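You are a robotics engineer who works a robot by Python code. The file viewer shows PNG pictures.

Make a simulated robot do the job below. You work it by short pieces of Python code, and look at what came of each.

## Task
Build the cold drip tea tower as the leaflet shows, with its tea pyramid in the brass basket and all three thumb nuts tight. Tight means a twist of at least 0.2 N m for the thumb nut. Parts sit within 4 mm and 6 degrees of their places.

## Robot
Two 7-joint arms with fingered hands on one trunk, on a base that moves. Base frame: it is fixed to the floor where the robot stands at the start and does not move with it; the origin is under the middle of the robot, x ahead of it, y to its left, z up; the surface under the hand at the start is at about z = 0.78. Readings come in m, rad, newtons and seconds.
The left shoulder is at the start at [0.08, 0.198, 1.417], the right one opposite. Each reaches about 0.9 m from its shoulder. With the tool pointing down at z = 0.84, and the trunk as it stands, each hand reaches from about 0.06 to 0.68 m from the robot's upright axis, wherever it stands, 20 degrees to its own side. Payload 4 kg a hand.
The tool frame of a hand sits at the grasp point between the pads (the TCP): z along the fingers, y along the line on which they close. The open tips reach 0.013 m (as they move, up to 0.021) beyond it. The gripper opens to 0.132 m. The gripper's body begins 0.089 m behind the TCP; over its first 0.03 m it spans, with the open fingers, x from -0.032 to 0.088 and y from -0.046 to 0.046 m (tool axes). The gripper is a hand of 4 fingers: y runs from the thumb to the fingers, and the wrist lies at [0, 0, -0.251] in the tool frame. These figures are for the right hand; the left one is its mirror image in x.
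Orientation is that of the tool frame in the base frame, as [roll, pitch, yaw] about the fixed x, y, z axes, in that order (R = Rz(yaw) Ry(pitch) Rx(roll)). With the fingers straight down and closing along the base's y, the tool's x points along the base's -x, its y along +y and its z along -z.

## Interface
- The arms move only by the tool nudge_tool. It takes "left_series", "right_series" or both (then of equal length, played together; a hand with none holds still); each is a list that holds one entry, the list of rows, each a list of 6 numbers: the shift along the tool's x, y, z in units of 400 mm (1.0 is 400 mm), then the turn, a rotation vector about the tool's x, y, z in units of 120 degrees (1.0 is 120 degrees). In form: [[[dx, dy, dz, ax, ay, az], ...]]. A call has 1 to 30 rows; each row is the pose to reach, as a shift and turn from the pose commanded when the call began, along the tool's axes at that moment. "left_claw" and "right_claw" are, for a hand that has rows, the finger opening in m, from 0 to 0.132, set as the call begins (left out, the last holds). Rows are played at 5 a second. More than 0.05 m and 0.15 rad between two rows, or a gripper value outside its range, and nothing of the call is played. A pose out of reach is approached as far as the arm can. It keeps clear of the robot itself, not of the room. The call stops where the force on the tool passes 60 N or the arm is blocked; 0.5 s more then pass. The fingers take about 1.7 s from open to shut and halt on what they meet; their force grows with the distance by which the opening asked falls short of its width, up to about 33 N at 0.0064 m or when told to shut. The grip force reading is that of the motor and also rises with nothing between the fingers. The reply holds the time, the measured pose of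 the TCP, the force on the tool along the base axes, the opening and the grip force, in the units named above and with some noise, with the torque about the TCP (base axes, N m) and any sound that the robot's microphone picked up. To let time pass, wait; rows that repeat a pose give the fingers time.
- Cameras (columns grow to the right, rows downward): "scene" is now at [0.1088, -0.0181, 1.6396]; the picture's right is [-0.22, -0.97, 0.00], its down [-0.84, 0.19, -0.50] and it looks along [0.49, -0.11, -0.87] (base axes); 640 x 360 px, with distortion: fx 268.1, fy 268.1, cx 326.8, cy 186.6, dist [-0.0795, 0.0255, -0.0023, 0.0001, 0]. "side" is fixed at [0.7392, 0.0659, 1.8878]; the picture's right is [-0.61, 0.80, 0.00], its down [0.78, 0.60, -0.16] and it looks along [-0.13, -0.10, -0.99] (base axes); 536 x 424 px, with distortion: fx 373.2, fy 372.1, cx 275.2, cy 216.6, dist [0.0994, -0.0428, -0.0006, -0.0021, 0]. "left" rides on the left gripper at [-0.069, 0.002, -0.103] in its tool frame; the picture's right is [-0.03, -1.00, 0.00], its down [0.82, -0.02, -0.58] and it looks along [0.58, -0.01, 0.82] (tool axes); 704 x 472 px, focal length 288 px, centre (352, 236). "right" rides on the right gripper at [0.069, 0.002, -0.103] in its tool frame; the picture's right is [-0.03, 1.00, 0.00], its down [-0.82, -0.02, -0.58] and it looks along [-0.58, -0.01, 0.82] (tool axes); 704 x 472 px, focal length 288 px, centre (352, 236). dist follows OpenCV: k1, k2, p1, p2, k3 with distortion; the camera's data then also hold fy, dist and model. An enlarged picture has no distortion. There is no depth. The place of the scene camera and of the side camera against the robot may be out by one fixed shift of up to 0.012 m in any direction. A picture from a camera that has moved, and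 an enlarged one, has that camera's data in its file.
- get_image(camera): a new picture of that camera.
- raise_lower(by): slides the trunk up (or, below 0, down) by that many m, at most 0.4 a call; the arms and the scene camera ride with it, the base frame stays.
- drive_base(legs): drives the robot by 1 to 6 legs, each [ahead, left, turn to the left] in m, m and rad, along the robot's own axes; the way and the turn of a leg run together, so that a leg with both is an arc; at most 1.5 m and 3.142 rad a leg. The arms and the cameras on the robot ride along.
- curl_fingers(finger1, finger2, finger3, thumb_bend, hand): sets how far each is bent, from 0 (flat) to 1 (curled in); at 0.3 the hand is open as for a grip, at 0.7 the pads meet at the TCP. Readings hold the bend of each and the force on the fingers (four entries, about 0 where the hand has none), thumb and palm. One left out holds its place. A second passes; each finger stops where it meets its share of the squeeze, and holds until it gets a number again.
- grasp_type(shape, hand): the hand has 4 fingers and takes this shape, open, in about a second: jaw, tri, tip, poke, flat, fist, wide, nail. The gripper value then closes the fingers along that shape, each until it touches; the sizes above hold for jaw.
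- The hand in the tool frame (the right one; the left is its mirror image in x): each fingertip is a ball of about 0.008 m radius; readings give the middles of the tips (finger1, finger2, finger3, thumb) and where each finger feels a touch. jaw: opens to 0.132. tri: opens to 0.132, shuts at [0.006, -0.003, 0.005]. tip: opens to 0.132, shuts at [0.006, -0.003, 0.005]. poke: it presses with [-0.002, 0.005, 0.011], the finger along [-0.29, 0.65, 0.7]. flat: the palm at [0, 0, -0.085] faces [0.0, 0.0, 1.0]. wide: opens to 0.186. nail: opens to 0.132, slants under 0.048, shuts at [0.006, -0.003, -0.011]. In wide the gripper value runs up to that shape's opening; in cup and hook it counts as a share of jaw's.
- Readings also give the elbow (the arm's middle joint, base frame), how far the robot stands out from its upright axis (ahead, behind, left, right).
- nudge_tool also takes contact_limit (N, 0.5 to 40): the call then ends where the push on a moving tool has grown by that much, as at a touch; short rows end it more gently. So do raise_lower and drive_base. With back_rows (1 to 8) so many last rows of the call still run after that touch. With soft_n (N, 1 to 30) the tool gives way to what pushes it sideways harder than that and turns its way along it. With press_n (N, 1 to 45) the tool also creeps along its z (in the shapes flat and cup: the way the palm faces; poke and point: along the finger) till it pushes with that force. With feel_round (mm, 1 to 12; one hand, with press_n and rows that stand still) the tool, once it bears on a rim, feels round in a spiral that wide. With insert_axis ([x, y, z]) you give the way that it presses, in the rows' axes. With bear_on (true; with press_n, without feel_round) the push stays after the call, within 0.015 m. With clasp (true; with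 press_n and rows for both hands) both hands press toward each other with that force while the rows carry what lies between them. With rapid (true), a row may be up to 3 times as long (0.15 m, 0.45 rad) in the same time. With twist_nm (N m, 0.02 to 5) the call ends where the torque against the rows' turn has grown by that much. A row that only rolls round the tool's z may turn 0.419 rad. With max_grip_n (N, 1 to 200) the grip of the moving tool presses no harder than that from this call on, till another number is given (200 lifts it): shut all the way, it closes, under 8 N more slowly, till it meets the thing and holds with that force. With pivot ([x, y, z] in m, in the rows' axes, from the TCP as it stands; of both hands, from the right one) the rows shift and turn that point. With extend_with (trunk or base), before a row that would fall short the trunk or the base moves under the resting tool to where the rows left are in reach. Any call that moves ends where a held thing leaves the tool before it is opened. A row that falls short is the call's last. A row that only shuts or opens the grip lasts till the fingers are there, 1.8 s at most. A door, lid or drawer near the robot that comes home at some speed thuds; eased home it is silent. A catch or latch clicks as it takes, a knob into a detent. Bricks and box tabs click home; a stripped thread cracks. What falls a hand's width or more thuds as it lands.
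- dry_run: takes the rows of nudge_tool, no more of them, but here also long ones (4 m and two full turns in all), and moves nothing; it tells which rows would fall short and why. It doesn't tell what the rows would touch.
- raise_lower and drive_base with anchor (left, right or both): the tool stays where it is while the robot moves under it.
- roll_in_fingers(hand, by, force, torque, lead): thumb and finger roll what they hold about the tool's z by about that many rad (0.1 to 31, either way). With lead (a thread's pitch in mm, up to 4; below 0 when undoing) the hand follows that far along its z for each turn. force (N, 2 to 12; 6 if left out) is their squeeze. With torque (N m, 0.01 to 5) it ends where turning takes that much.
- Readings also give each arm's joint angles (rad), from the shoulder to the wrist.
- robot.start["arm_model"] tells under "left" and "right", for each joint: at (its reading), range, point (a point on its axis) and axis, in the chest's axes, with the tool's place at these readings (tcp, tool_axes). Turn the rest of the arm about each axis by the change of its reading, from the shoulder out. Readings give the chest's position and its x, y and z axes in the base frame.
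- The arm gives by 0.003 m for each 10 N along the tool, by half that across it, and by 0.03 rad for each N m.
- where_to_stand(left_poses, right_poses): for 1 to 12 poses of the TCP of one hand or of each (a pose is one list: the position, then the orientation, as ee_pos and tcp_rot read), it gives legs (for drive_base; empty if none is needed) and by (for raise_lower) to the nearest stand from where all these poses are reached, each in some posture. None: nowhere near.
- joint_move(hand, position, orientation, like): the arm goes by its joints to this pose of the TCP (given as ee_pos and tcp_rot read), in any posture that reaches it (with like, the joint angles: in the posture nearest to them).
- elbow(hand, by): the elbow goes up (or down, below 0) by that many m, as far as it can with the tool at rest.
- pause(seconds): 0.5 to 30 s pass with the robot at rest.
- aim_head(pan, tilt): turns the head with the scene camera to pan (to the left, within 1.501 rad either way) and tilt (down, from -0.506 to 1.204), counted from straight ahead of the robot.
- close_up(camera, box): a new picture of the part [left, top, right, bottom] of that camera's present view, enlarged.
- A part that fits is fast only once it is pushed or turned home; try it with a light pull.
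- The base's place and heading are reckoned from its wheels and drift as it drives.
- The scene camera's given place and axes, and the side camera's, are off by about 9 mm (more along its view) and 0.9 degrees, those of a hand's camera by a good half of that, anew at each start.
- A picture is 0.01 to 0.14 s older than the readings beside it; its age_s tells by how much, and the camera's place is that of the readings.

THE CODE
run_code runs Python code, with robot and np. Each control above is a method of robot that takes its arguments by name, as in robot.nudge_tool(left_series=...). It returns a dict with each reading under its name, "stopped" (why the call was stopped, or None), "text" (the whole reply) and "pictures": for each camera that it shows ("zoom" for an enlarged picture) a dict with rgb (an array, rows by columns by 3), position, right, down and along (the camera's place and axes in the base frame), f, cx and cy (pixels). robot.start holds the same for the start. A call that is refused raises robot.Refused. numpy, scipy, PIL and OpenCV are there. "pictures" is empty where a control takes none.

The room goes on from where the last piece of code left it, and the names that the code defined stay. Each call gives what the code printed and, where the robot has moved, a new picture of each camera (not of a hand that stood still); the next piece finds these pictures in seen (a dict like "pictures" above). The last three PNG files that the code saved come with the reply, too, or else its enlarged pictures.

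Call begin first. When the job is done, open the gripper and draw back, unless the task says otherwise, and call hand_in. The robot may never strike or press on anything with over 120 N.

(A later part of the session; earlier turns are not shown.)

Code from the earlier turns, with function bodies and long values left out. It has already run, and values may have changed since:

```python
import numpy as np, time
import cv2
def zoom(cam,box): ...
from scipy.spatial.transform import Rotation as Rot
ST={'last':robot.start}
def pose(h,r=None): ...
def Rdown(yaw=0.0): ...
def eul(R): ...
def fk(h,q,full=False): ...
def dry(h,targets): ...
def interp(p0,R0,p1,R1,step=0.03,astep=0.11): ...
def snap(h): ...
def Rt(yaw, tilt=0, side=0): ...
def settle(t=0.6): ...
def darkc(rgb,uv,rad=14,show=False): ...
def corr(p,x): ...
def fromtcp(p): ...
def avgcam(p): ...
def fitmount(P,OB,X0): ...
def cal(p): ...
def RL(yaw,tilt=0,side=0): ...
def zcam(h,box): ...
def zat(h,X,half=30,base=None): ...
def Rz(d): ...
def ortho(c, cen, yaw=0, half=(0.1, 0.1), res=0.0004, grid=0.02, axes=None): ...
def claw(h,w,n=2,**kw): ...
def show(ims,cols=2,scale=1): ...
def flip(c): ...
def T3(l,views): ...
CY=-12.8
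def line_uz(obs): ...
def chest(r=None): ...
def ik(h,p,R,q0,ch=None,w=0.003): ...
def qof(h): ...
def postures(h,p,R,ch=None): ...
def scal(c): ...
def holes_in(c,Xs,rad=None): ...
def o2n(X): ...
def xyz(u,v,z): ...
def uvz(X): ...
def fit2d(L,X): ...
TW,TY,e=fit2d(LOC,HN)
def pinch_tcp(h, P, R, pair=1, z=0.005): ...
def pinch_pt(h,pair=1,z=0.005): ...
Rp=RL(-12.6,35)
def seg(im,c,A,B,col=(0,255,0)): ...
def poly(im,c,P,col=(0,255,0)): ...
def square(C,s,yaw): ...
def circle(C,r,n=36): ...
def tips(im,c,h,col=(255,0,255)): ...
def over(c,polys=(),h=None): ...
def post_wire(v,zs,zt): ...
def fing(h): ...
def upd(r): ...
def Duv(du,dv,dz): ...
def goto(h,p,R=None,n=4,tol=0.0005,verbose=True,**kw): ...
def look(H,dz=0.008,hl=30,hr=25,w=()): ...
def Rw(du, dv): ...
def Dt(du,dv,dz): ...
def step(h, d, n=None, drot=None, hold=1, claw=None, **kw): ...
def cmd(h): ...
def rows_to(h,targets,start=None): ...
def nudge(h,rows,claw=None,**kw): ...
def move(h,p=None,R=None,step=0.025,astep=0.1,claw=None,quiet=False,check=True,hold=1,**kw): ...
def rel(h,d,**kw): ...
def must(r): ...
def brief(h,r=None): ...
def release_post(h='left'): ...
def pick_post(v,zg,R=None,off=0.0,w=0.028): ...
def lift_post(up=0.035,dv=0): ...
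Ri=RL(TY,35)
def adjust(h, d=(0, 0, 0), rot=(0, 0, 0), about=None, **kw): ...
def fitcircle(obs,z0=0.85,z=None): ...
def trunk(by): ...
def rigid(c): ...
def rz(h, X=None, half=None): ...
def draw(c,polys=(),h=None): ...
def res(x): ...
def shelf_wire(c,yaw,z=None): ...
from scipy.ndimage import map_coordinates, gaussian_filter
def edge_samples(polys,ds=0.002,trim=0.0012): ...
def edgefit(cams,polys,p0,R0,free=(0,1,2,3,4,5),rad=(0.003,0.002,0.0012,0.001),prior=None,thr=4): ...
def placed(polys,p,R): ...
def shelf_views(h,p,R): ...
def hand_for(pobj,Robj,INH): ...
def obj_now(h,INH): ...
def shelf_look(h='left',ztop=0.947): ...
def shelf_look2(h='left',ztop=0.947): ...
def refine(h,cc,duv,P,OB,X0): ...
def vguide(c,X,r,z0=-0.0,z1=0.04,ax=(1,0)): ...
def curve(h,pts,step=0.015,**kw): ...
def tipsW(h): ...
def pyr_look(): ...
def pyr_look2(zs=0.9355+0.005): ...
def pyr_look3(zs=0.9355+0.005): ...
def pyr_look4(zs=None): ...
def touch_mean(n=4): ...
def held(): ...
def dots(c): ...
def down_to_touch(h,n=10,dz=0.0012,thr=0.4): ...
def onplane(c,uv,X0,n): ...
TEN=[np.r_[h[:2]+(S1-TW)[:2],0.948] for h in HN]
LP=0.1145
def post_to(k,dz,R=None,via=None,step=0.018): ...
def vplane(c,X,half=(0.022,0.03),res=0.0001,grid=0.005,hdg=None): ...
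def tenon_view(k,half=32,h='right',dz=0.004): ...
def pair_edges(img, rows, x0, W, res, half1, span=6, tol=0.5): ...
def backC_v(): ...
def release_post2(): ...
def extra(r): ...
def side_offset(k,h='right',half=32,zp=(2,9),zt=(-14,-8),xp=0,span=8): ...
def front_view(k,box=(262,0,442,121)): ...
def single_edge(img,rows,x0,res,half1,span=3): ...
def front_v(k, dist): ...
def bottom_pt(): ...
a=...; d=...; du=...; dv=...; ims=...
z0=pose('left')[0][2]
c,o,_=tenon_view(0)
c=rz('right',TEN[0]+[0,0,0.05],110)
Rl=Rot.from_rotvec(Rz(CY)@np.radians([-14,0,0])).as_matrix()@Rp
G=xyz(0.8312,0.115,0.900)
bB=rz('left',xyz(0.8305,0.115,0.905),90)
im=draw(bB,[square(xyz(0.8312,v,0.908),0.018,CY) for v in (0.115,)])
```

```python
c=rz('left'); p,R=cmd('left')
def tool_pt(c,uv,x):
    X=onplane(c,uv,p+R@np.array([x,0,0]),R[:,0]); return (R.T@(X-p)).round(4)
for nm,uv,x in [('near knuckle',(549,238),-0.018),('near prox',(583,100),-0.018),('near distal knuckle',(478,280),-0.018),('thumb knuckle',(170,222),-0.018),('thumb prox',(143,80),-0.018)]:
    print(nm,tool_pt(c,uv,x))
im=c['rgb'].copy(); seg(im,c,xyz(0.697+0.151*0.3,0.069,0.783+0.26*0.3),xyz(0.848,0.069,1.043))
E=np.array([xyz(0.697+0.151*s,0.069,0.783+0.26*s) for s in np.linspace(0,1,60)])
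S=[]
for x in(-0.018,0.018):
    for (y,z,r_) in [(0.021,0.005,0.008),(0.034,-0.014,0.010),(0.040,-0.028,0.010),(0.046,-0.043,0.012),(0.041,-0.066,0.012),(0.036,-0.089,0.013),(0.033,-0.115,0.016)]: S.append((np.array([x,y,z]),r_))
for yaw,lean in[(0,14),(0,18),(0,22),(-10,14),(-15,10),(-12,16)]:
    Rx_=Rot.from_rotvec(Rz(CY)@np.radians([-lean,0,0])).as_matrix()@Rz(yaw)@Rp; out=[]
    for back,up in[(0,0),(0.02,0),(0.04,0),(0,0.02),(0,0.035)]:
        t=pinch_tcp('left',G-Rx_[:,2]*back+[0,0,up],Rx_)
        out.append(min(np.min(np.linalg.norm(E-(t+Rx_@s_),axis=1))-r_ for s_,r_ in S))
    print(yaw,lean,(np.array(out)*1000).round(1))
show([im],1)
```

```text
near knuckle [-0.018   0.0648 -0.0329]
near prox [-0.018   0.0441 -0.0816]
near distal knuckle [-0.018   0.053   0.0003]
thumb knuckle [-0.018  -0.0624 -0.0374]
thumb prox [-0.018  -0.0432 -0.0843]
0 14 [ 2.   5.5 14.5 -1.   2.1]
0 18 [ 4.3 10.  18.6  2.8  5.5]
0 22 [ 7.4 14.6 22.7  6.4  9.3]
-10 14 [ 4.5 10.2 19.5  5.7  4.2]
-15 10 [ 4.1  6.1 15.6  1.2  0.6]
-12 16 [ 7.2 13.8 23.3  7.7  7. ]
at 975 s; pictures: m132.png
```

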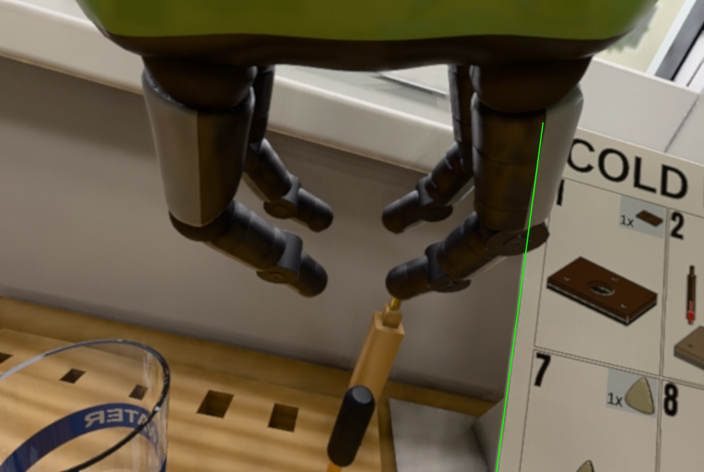

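```python
Rl=Rot.from_rotvec(Rz(CY)@np.radians([-16,0,0])).as_matrix()@Rp
G=xyz(0.8312,0.1168,0.8985)
must(move('left',pinch_tcp('left',G-Rl[:,2]*0.055,Rl),Rl,step=0.008,hold=1,contact_limit=3.5))
must(move('left',pinch_tcp('left',G-Rl[:,2]*0.022,Rl),Rl,step=0.005,hold=2,contact_limit=3.5)); fing('left')
show([rz('left')['rgb'],rz('left',G,90)['rgb'],zoom('side',[180,225,270,296])['rgb']],2)
```

```text
l uvz [0.8122 0.1349 0.9561] rpy [160.9 -33.5  -2.1] F [0.7, 0.3, 0.3] T [0.01, 0.04, 0.01] w 0.0268 g 0.0 
l uvz [0.831  0.1257 0.9301] rpy [160.9 -33.5  -2.1] F [-0.6, 0.2, -0.8] T [-0.01, 0.04, 0.03] w 0.0268 g 0.1 
   w 0.0268 g 0.1 ff [0.0, 0.1, 0.0, 0.0, 0.0, 0.1] tips [[-0.0179, 0.0213, 0.0042], [0.0185, 0.0205, 0.0057], [0.0174, -0.0209, 0.0049], [-0.0177, -0.0207, 0.0045]] []
at 978 s; pictures: scene, left, side, m133.png
```

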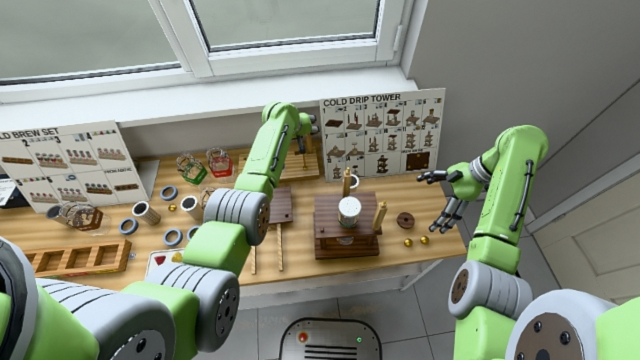

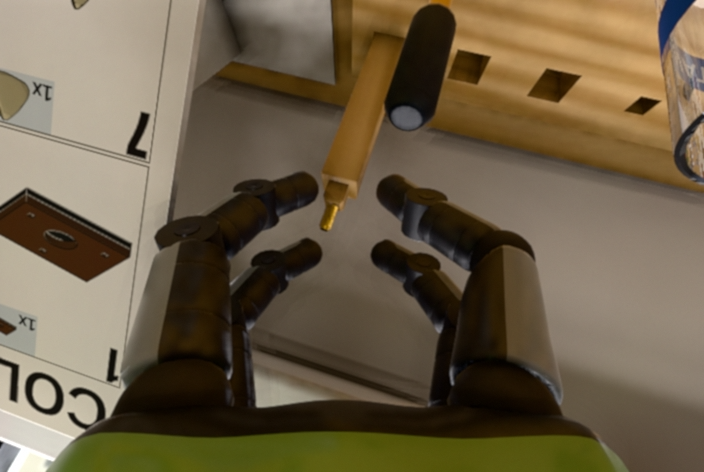

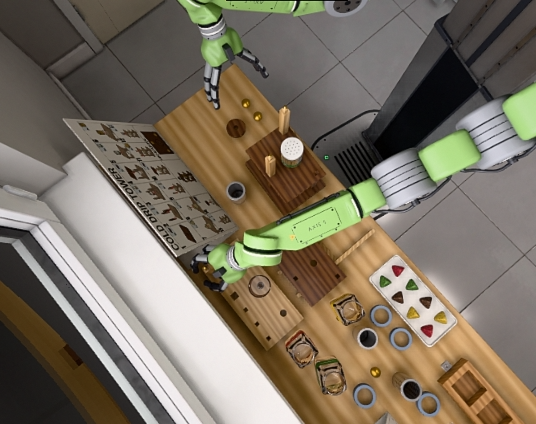

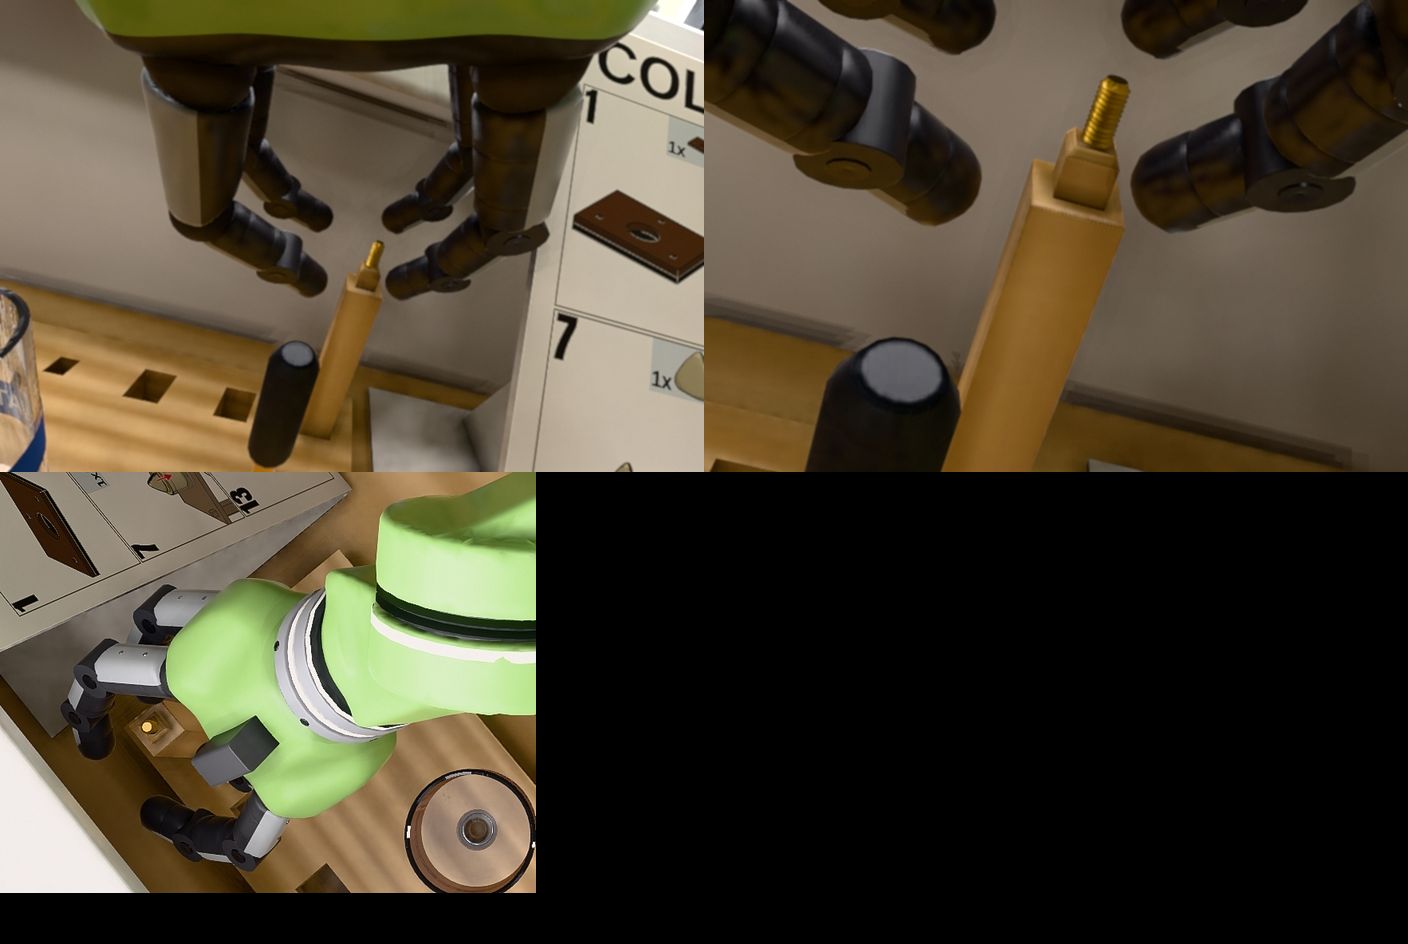

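```python
G=xyz(0.8312,0.116,0.8985)
must(move('left',pinch_tcp('left',G-Rl[:,2]*0.012+Duv(0,-0.0015,0),Rl),Rl,step=0.003,hold=0,contact_limit=3.5))
must(move('left',pinch_tcp('left',G,Rl),Rl,step=0.003,hold=2,contact_limit=3.5)); fing('left')
a=rz('left',G,90); s1=zoom('side',[180,225,270,296])['rgb']
claw('left',0.008,4,max_grip_n=17); fing('left'); brief('left')
show([a['rgb'],s1,rz('left',G,90)['rgb'],zoom('side',[180,225,270,296])['rgb']],2)
```

```text
l uvz [0.8364 0.1211 0.9217] rpy [160.9 -33.5  -1.5] F [-0.5, 0.1, 0.0] T [-0.01, -0.03, 0.0] w 0.0268 g 0.0 
l uvz [0.8433 0.1192 0.9122] rpy [160.9 -33.3  -1.6] F [0.8, 0.2, 0.6] T [0.0, 0.01, 0.0] w 0.0268 g 0.0 
   w 0.0268 g 0.0 ff [0.1, 0.0, 0.0, 0.0, 0.2, 0.1] tips [[-0.0179, 0.0213, 0.0042], [0.0185, 0.0205, 0.0057], [0.0174, -0.0209, 0.0049], [-0.0177, -0.0207, 0.0045]] []
   w 0.0144 g 16.8 ff [15.5, 0.0, 0.0, 0.0, 16.2, 0.0] tips [[-0.0182, 0.0135, 0.0053], [0.0187, 0.0048, 0.001], [0.0178, -0.0048, 0.0012], [-0.0181, -0.0151, 0.0043]] [('left_touch', [[-0.0186, 0.0095, 0.004], None, None, [-0.0191, -0.01, 0.006]])]
l uvz [0.8405 0.1193 0.9124] rpy [161.1 -33.4  -1.8] F [-0.4, 0.3, -0.4] T [0.1, -0.02, -0.02] w 0.0144 g 16.8
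at 983 s; pictures: scene, left, side, m134.png
```

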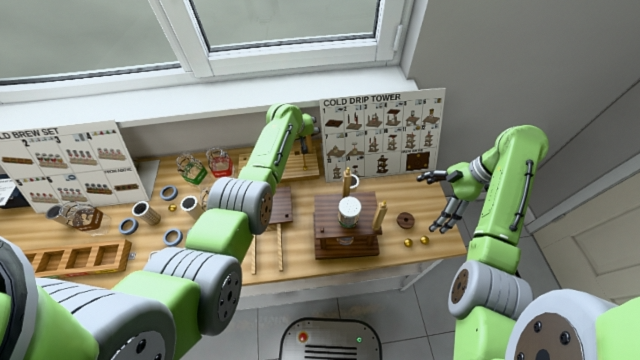

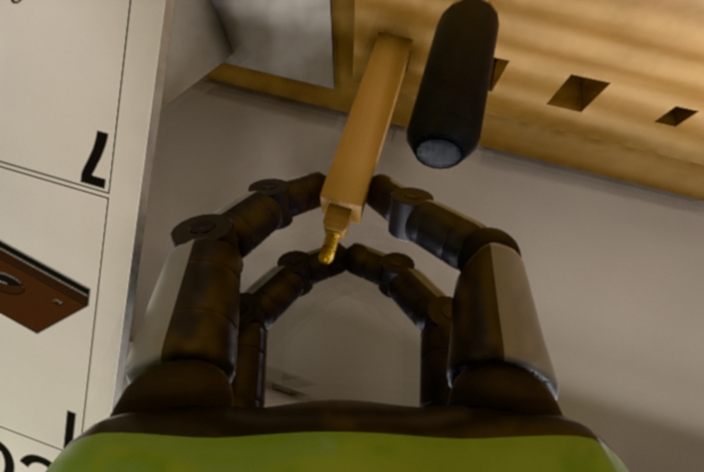

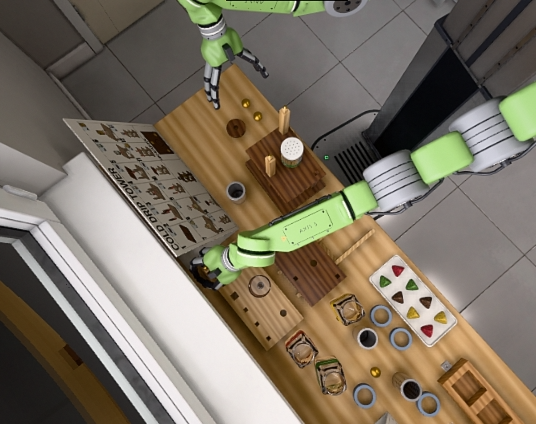

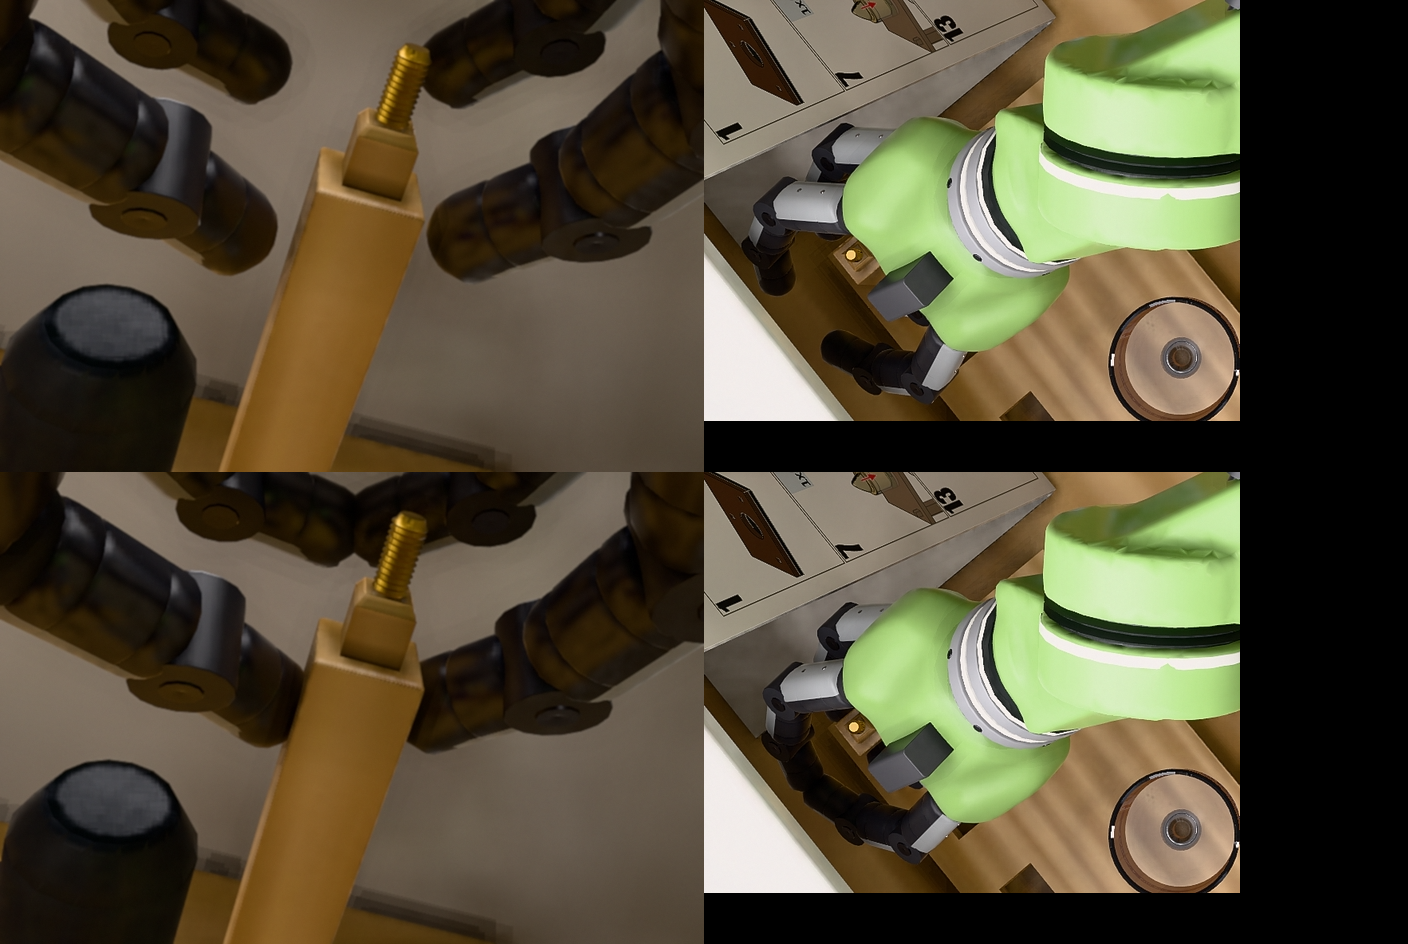

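```python
must(rel('left',Duv(0,0.0005,0.030),step=0.004,contact_limit=10)); fing('left')
a=rz('left')
must(rel('left',Duv(-0.004,0.05,0.010),step=0.008,contact_limit=5)); fing('left')
must(rel('left',Duv(-0.02,0.01,0.005),step=0.01,quiet=True)); must(rel('left',Duv(0,0.01,0.115),step=0.02,quiet=True))
must(rel('left',Duv(-0.13,0.02,0.015))); fing('left')
show([a['rgb'],rz('left')['rgb']],2)
```

```text
l uvz [0.8426 0.1196 0.942 ] rpy [160.5 -33.2  -1.3] F [0.5, -0.7, -0.6] T [0.01, -0.01, 0.02] w 0.0144 g 16.8 
   w 0.0144 g 16.8 ff [15.3, 0.0, 0.0, 0.0, 15.3, 0.0] tips [[-0.0182, 0.0135, 0.0053], [0.0187, 0.0048, 0.001], [0.0178, -0.0048, 0.0012], [-0.0181, -0.0151, 0.0043]] [('left_touch', [[-0.0175, 0.0087, 0.0045], None, None, [-0.0186, -0.0099, 0.0062]])]
l uvz [0.8408 0.1699 0.9524] rpy [160.5 -33.2  -1.3] F [0.6, -0.1, -0.7] T [-0.02, 0.02, 0.0] w 0.0143 g 16.6 
   w 0.0143 g 16.6 ff [15.1, 0.0, 0.1, 0.0, 15.2, 0.0] tips [[-0.0182, 0.0135, 0.0053], [0.0187, 0.0048, 0.001], [0.0178, -0.0048, 0.0012], [-0.0181, -0.0151, 0.0043]] [('left_touch', [[-0.0181, 0.0096, 0.0037], None, None, [-0.0186, -0.01, 0.0065]])]
l uvz [0.6903 0.2128 1.0882] rpy [160.6 -33.2  -1.4] F [-0.5, 0.5, -0.7] T [0.01, 0.0, 0.0] w 0.0139 g 17.2 
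   w 0.0139 g 17.2 ff [14.7, 0.0, 0.0, 0.0, 14.7, 0.0] tips [[-0.0182, 0.0135, 0.0053], [0.0187, 0.0048, 0.001], [0.0178, -0.0048, 0.0012], [-0.0176, -0.014, 0.0043]] [('left_touch', [[-0.0177, 0.0088, 0.004], None, None, [-0.019, -0.009, 0.0062]])]
at 993 s; pictures: scene, left, side, m135.png
```

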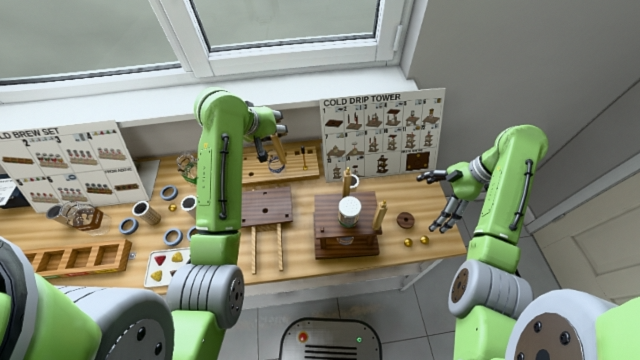

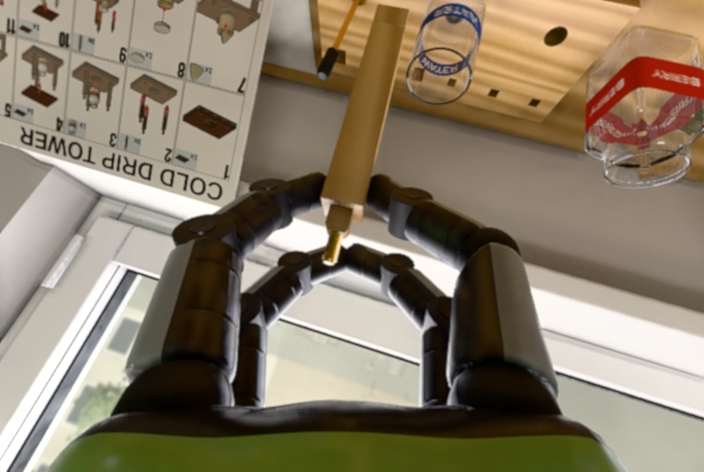

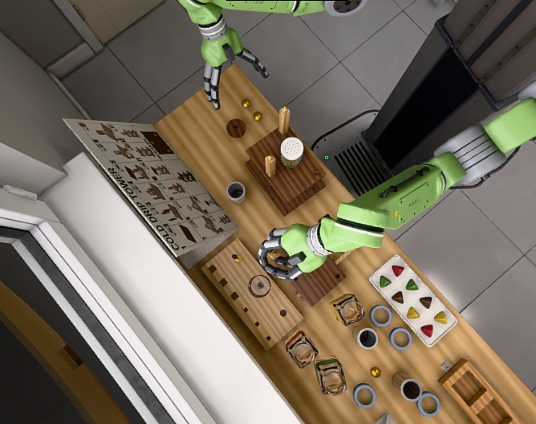

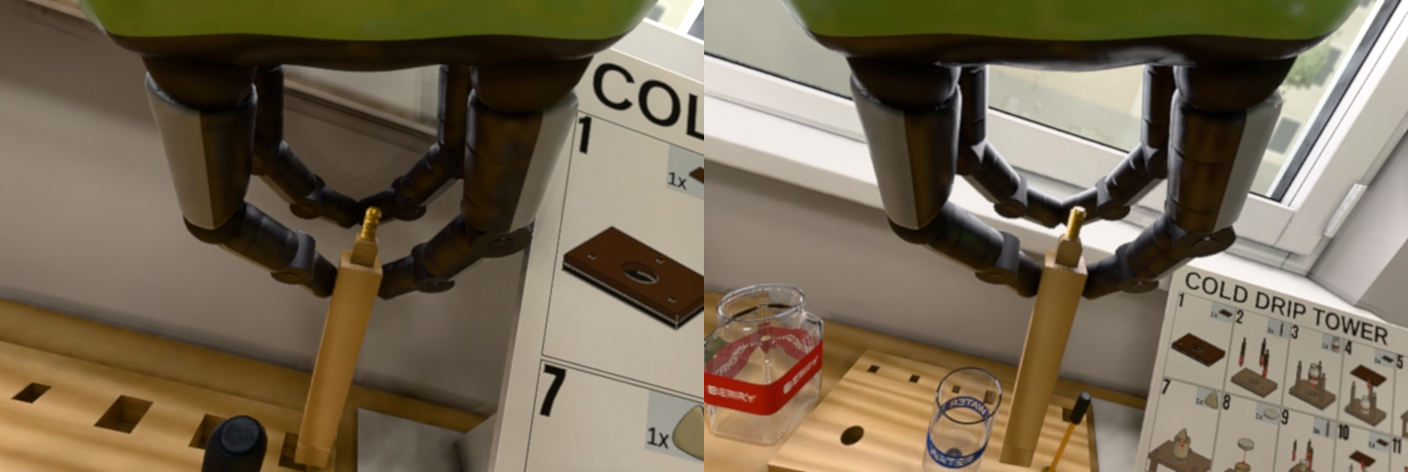

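```python
must(curve('right',[(xyz(0.44,-0.17,0.985),Rt(CY+68,25))],step=0.015))
Rb=Rz(TY+12.6)@Rot.from_rotvec(Rz(CY)@np.radians([-14,0,0])).as_matrix()@Rp
must(curve('left',[(pinch_tcp('left',xyz(0.52,0.20,0.975+LP),Rb),Rb),(pinch_tcp('left',TEN[1]+Dt(-0.012,0.030,0.012+LP),Rb),Rb)],step=0.015)); settle()
def post_tilt():
    p,R=cmd('left'); Pn=p+R@np.array([-0.018,0,0.005])
    q=dict(zoom('left',[180,0,560,255])); q['hand']='left'; q=flip(rigid(q))
    fr=ortho(q,Pn+Dt(-0.009,0,-0.055),0,half=(0.075,0.03),res=0.0002,grid=0,axes=(np.array([0,0,1.]),Dt(0,1,0)))
    row=lambda z:(int((75-z-5)*5),int((75-z+5)*5))
    A=[pair_edges(fr,row(z),0,18,0.2,30,span=12,tol=2) for z in(35,0,-35)]
    c=rz('right',Pn+[0,0,-0.055],85); o,left,ang=vplane(c,Pn+[0,0,-0.055],half=(0.075,0.03),res=0.0002,grid=0); a=np.radians(ang); s=abs(np.cos(a))+abs(np.sin(a))
    B=[pair_edges(o,row(z),0,18*s,0.2,30,span=10,tol=1.5) for z in(35,0,-35)]
    for im,L in((fr,A),(o,B)):
        for (m,w),z in zip(L,(35,0,-35)):
            for e in(m-w/2,m+w/2): cv2.line(im,(int(round((30-e)*5)),row(z)[0]),(int(round((30-e)*5)),row(z)[1]),(255,0,0),1)
    tv=(A[0][0]-A[2][0])/70; tl=(B[0][0]-B[2][0])/70; tu=(np.cos(a)*tv-tl)/np.sin(a)
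    print('front',np.round(A,2).tolist(),'side',np.round(B,2).tolist(),'view',round(ang,1)); print('top leans u %.2f deg, v %.2f deg'%(np.degrees(tu),np.degrees(tv)))
    top=ortho(q,Pn+[0,0,0.010],TY,half=(0.02,0.02),res=0.0001,grid=0.005)
    return np.degrees(tu),np.degrees(tv),[fr,o,top]
tu,tv,ims=post_tilt()
show(ims+[rz('left')['rgb']],4)
```

```text
r uvz [ 0.4383 -0.1705  0.9871] rpy [-179.9   24.8 -124.5] F [0.3, -0.3, -0.1] T [0.0, -0.01, 0.01] w 0.1317 g 0.1 
l uvz [0.4493 0.1432 1.0864] rpy [163.1 -34.   -6.6] F [-0.3, 0.4, -0.5] T [0.03, -0.01, 0.02] w 0.0133 g 17.0 
front [[-1.3, 17.8], [-2.8, 18.0], [-4.5, 17.8]] side [[1.0, 17.55], [0.9, 17.75], [0.6, 18.05]] view 87.2
top leans u -0.20 deg, v 2.62 deg
at 1000 s; pictures: scene, right, left, side
```

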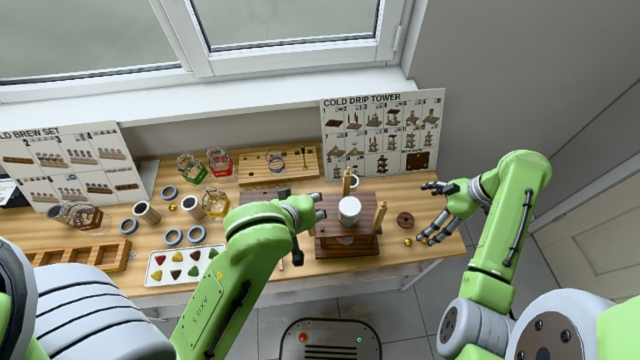

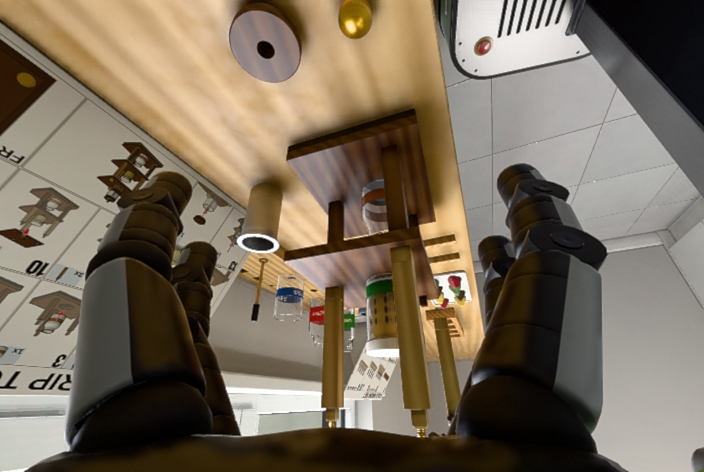

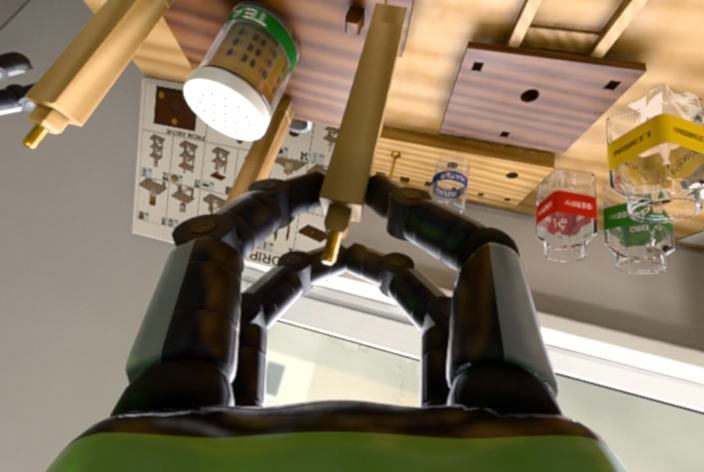

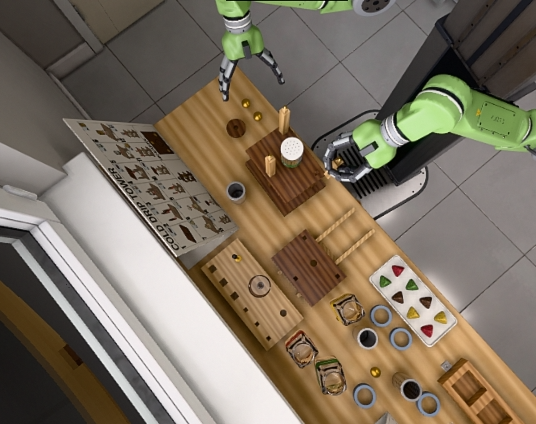

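```python
adjust('left',(0,0,0),(2.6,0.2,0),about=pinch_pt('left')); settle()
tu,tv,ims=post_tilt()
q,top,fr=front_view(1,(290,0,470,121))
show(ims[:2],2); show([ims[2],top],2); fing('left')
```

```text
l uvz [0.4489 0.1416 1.0869] rpy [166.  -34.1  -8.5] F [-0.1, 0.3, 0.1] T [0.01, -0.01, 0.01] w 0.0133 g 16.9 
front [[-0.5, 17.8], [-0.5, 17.8], [-0.6, 18.0]] side [[0.65, 17.64], [0.7, 17.74], [0.7, 17.84]] view 87.2
top leans u 0.04 deg, v 0.08 deg
camera lateral 0.0447
   w 0.0133 g 16.8 ff [15.8, 0.0, 0.0, 0.0, 15.8, 0.0] tips [[-0.0183, 0.0151, 0.0055], [0.0187, 0.0048, 0.001], [0.0178, -0.0048, 0.0012], [-0.0176, -0.014, 0.0043]] [('left_touch', [[-0.0182, 0.0097, 0.0044], None, None, [-0.0192, -0.0091, 0.0046]])]
at 1001 s; pictures: scene, side, m137.png, m138.png
```

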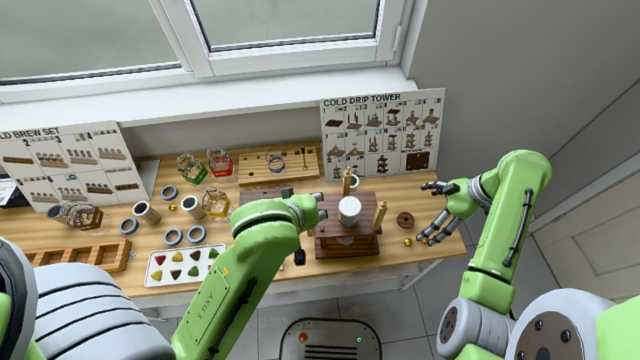

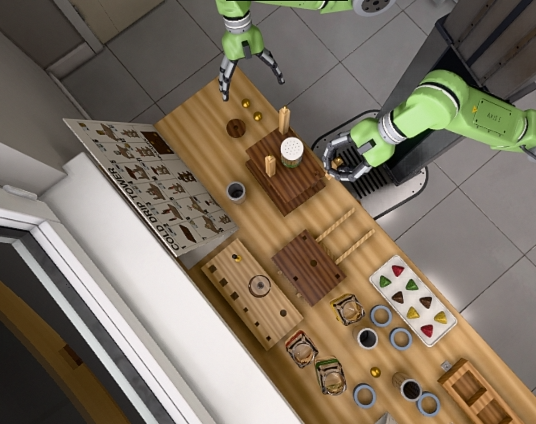

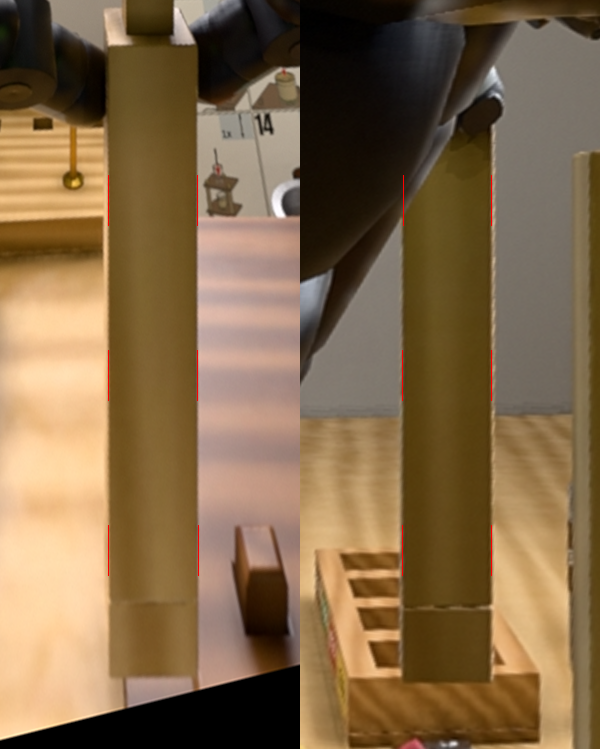

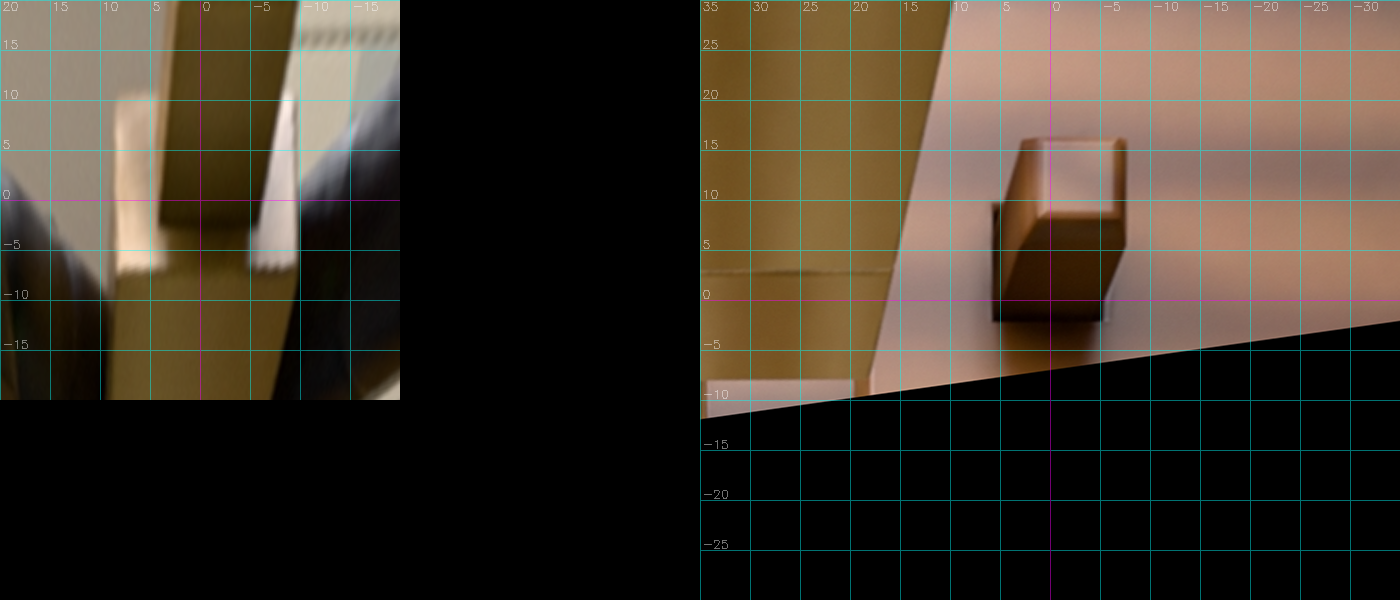

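```python
def front_v(k,dist,du0=0.0035,box=(290,0,470,121)):
    q=dict(zoom('left',list(box))); q['hand']='left'; q=flip(rigid(q))
    top=ortho(q,np.r_[TEN[k][:2],0.935]+Dt(0.02,0,0),TY,half=(0.015,0.03),res=0.0001,grid=0)
    fr=ortho(q,TEN[k]+Dt(-0.009+du0,0,0.025),0,half=(0.015,0.03),res=0.0001,grid=0,axes=(np.array([0,0,1.]),Dt(0,1,0)))
    e=single_edge(top,(50,250),dist,0.1,30,span=3); mp,wp=pair_edges(fr,(100,250),0,17.8,0.1,30,span=6,tol=0.4)
    cv2.line(top,(int(round((30-e)*10)),50),(int(round((30-e)*10)),150),(0,255,0),1)
    for x in(mp-wp/2,mp+wp/2): cv2.line(fr,(int(round((30-x)*10)),100),(int(round((30-x)*10)),170),(255,0,0),1)
    dv=mp-(e-dist); print('left cam: edge %.2f, post %.2f w %.1f -> dv %.2f'%(e,mp,wp,dv)); return dv,[top,fr]
adjust('left',(15,-29.4,0),step=0.008); adjust('left',(0,0,-5)); settle()
d,a,im=side_offset(1,zp=(5,12)); dv,ims=front_v(1,18.0); du=(np.cos(a)*dv-d)/np.sin(a); print('du,dv',round(du,2),round(dv,2))
show([im]+ims,2)
```

```text
l uvz [0.4621 0.1106 1.0876] rpy [166.  -34.1  -8.5] F [0.2, 0.0, 0.3] T [0.01, -0.01, -0.02] w 0.0134 g 17.2 
l uvz [0.4615 0.1114 1.0822] rpy [166.  -34.1  -8.5] F [0.1, 0.5, -0.7] T [0.0, 0.02, -0.01] w 0.0134 g 16.9 
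view 85.2: post-tenon 1.10 (tenon -3.05 w 10.7, post w 19.4)
left cam: edge 18.30, post 0.30 w 18.2 -> dv -0.00
du,dv -1.1 -0.0
at 1005 s; pictures: scene, left, side, m139.png
```

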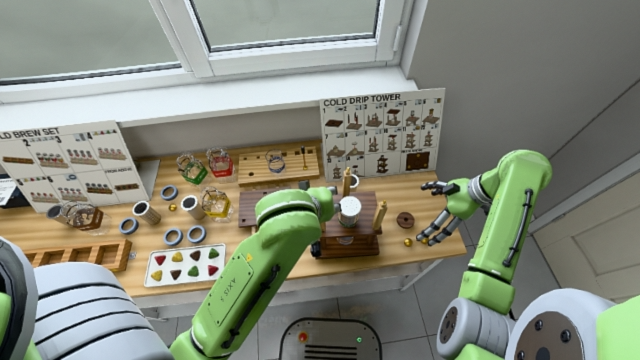

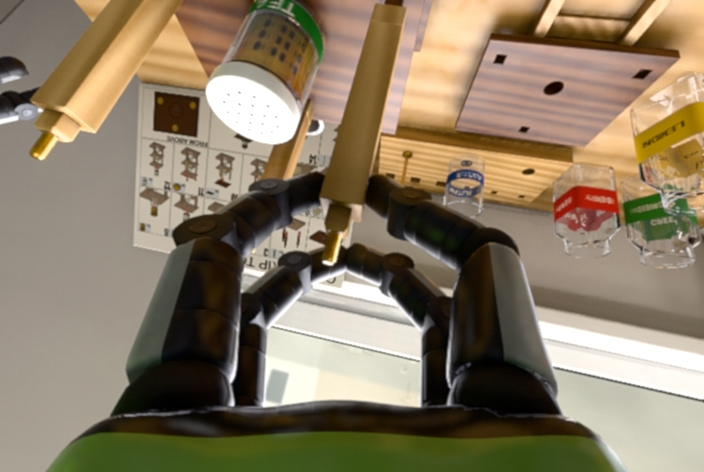

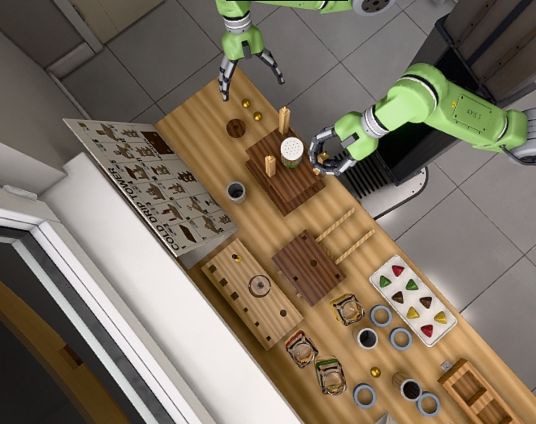

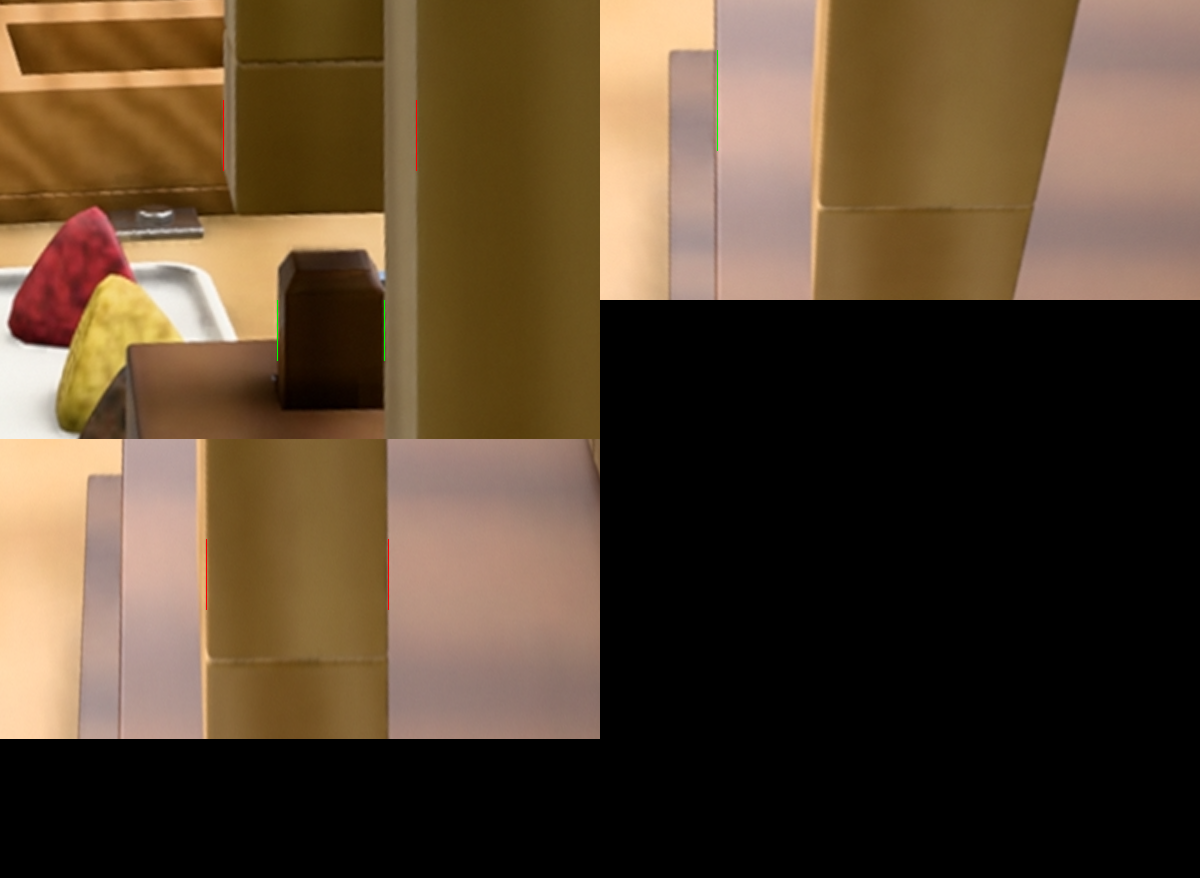

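```python
def left_edges(k,zp=(3,9),zt=(-14,-8)):
    X=TEN[k]+[0,0,0.004]; c=rz('right',X,32); o,left,ang=vplane(c,X,grid=0); row=lambda z:(int((22-z[1])*10),int((22-z[0])*10))
    et=single_edge(o,row(zt),2.3,0.1,30,span=1.5)
    cc=gaussian_filter(o[row(zp)[0]:row(zp)[1]].astype(float).mean(0),(1,0)); im=o.copy()
    return et,o
adjust('left',(1.15,0,-2.5)); settle()
d,a,im=side_offset(1,zp=(3,9)); dv,ims=front_v(1,18.0)
X=TEN[1]+[0,0,0.004]; o,_,_=vplane(rz('right',X,32),X,half=(0.022,0.015),res=0.00005,grid=0.002)
show([o]+ims[1:],2)
```

```text
l uvz [0.4644 0.1121 1.0802] rpy [166.  -34.1  -8.5] F [-0.2, -0.7, -0.8] T [-0.01, 0.0, 0.01] w 0.0133 g 17.0 
view 85.2: post-tenon 4.25 (tenon -3.10 w 10.6, post w 19.1)
left cam: edge 17.90, post -2.15 w 17.9 -> dv -2.05
at 1007 s; pictures: scene, left, side, m140.png
```

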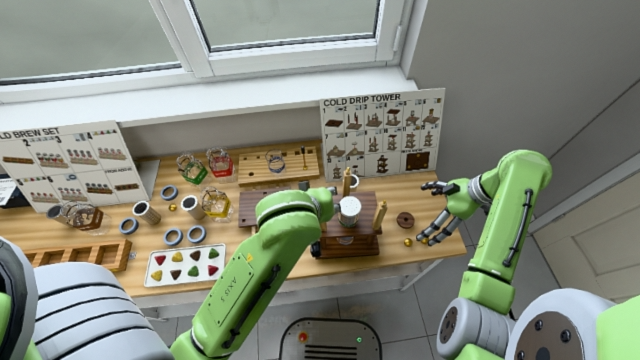

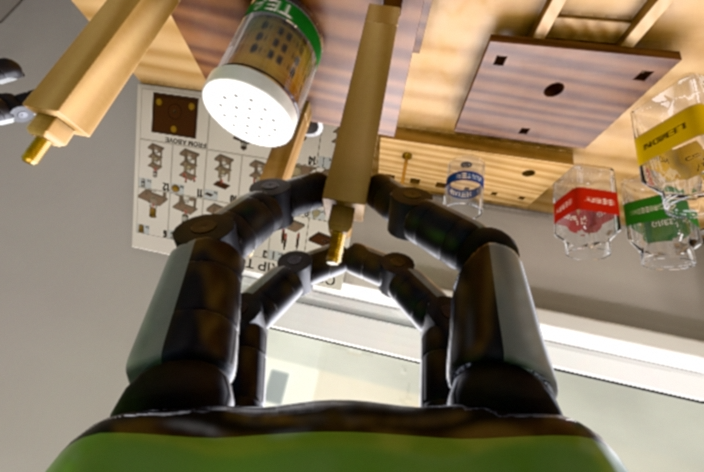

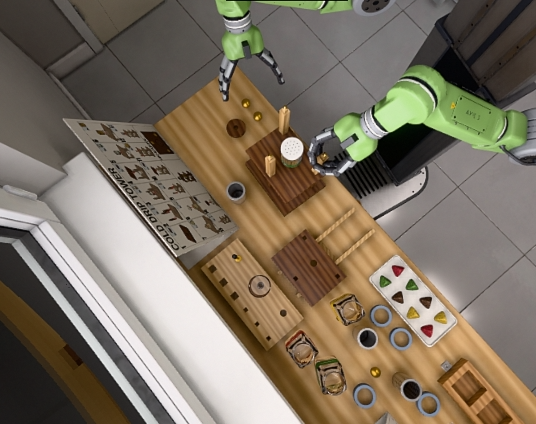

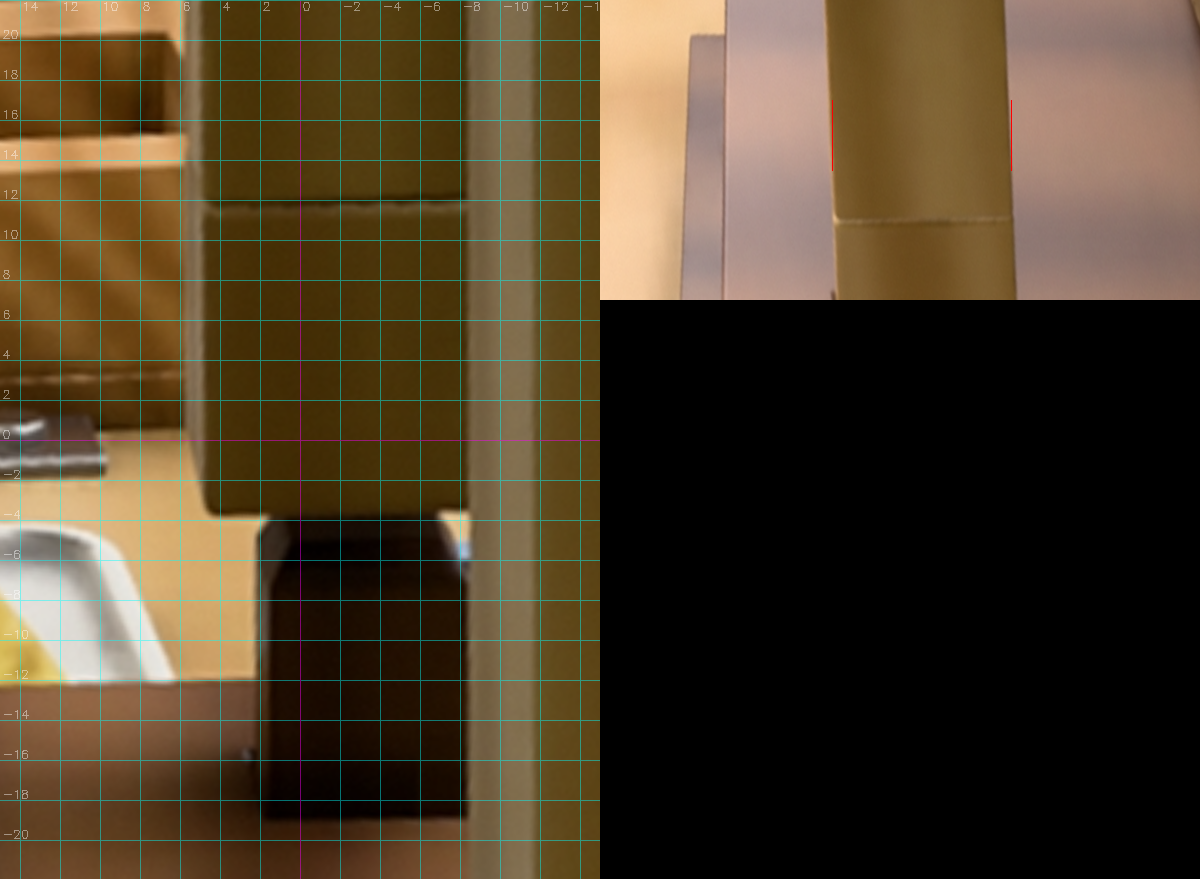

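```python
adjust('left',(0,0,3),quiet=True); settle(1.0)
def post_tilt_v():
    p,R=cmd('left'); Pn=p+R@np.array([-0.018,0,0.005])
    q=dict(zoom('left',[180,0,560,255])); q['hand']='left'; q=flip(rigid(q))
    fr=ortho(q,Pn+Dt(-0.009,0,-0.055),0,half=(0.075,0.03),res=0.0002,grid=0,axes=(np.array([0,0,1.]),Dt(0,1,0)))
    row=lambda z:(int((75-z-5)*5),int((75-z+5)*5))
    A=[pair_edges(fr,row(z),0,17.9,0.2,30,span=12,tol=0.4) for z in(35,0,-35)]
    tv=np.degrees((A[0][0]-A[2][0])/70); print(np.round(A,2).tolist(),'lean v %.2f'%tv,'w',ST['last']['left_grip_width']); return tv
for it in range(4):
    tv=post_tilt_v()
    if abs(tv)<0.5: break
    adjust('left',(0,0,0),(tv,0,0),about=pinch_pt('left')); settle(2.0)
dv,ims=front_v(1,18.0)
X=TEN[1]+[0,0,0.004]; o,_,_=vplane(rz('right',X,32),X,half=(0.022,0.015),res=0.00005,grid=0.002)
show([o]+ims[1:],2); fing('left')
```

```text
[[-0.4, 17.6], [-1.7, 17.8], [-3.1, 17.8]] lean v 2.21 w 0.0126
l uvz [0.4639 0.1111 1.0823] rpy [168.8 -34.4 -10. ] F [0.1, 0.0, -0.5] T [0.06, 0.01, 0.01] w 0.0126 g 17.4 
[[0.3, 17.8], [0.3, 17.8], [0.1, 17.8]] lean v 0.16 w 0.0126
left cam: edge 18.10, post 1.70 w 17.8 -> dv 1.60
   w 0.0126 g 16.8 ff [15.6, 0.0, 0.0, 0.1, 15.5, 0.0] tips [[-0.0173, 0.0141, 0.0045], [0.0187, 0.0048, 0.001], [0.0178, -0.0048, 0.0012], [-0.0176, -0.014, 0.0043]] [('left_touch', [[-0.0177, 0.0083, 0.0038], None, None, [-0.0192, -0.0089, 0.0061]])]
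at 1012 s; pictures: scene, left, side, m141.png
```

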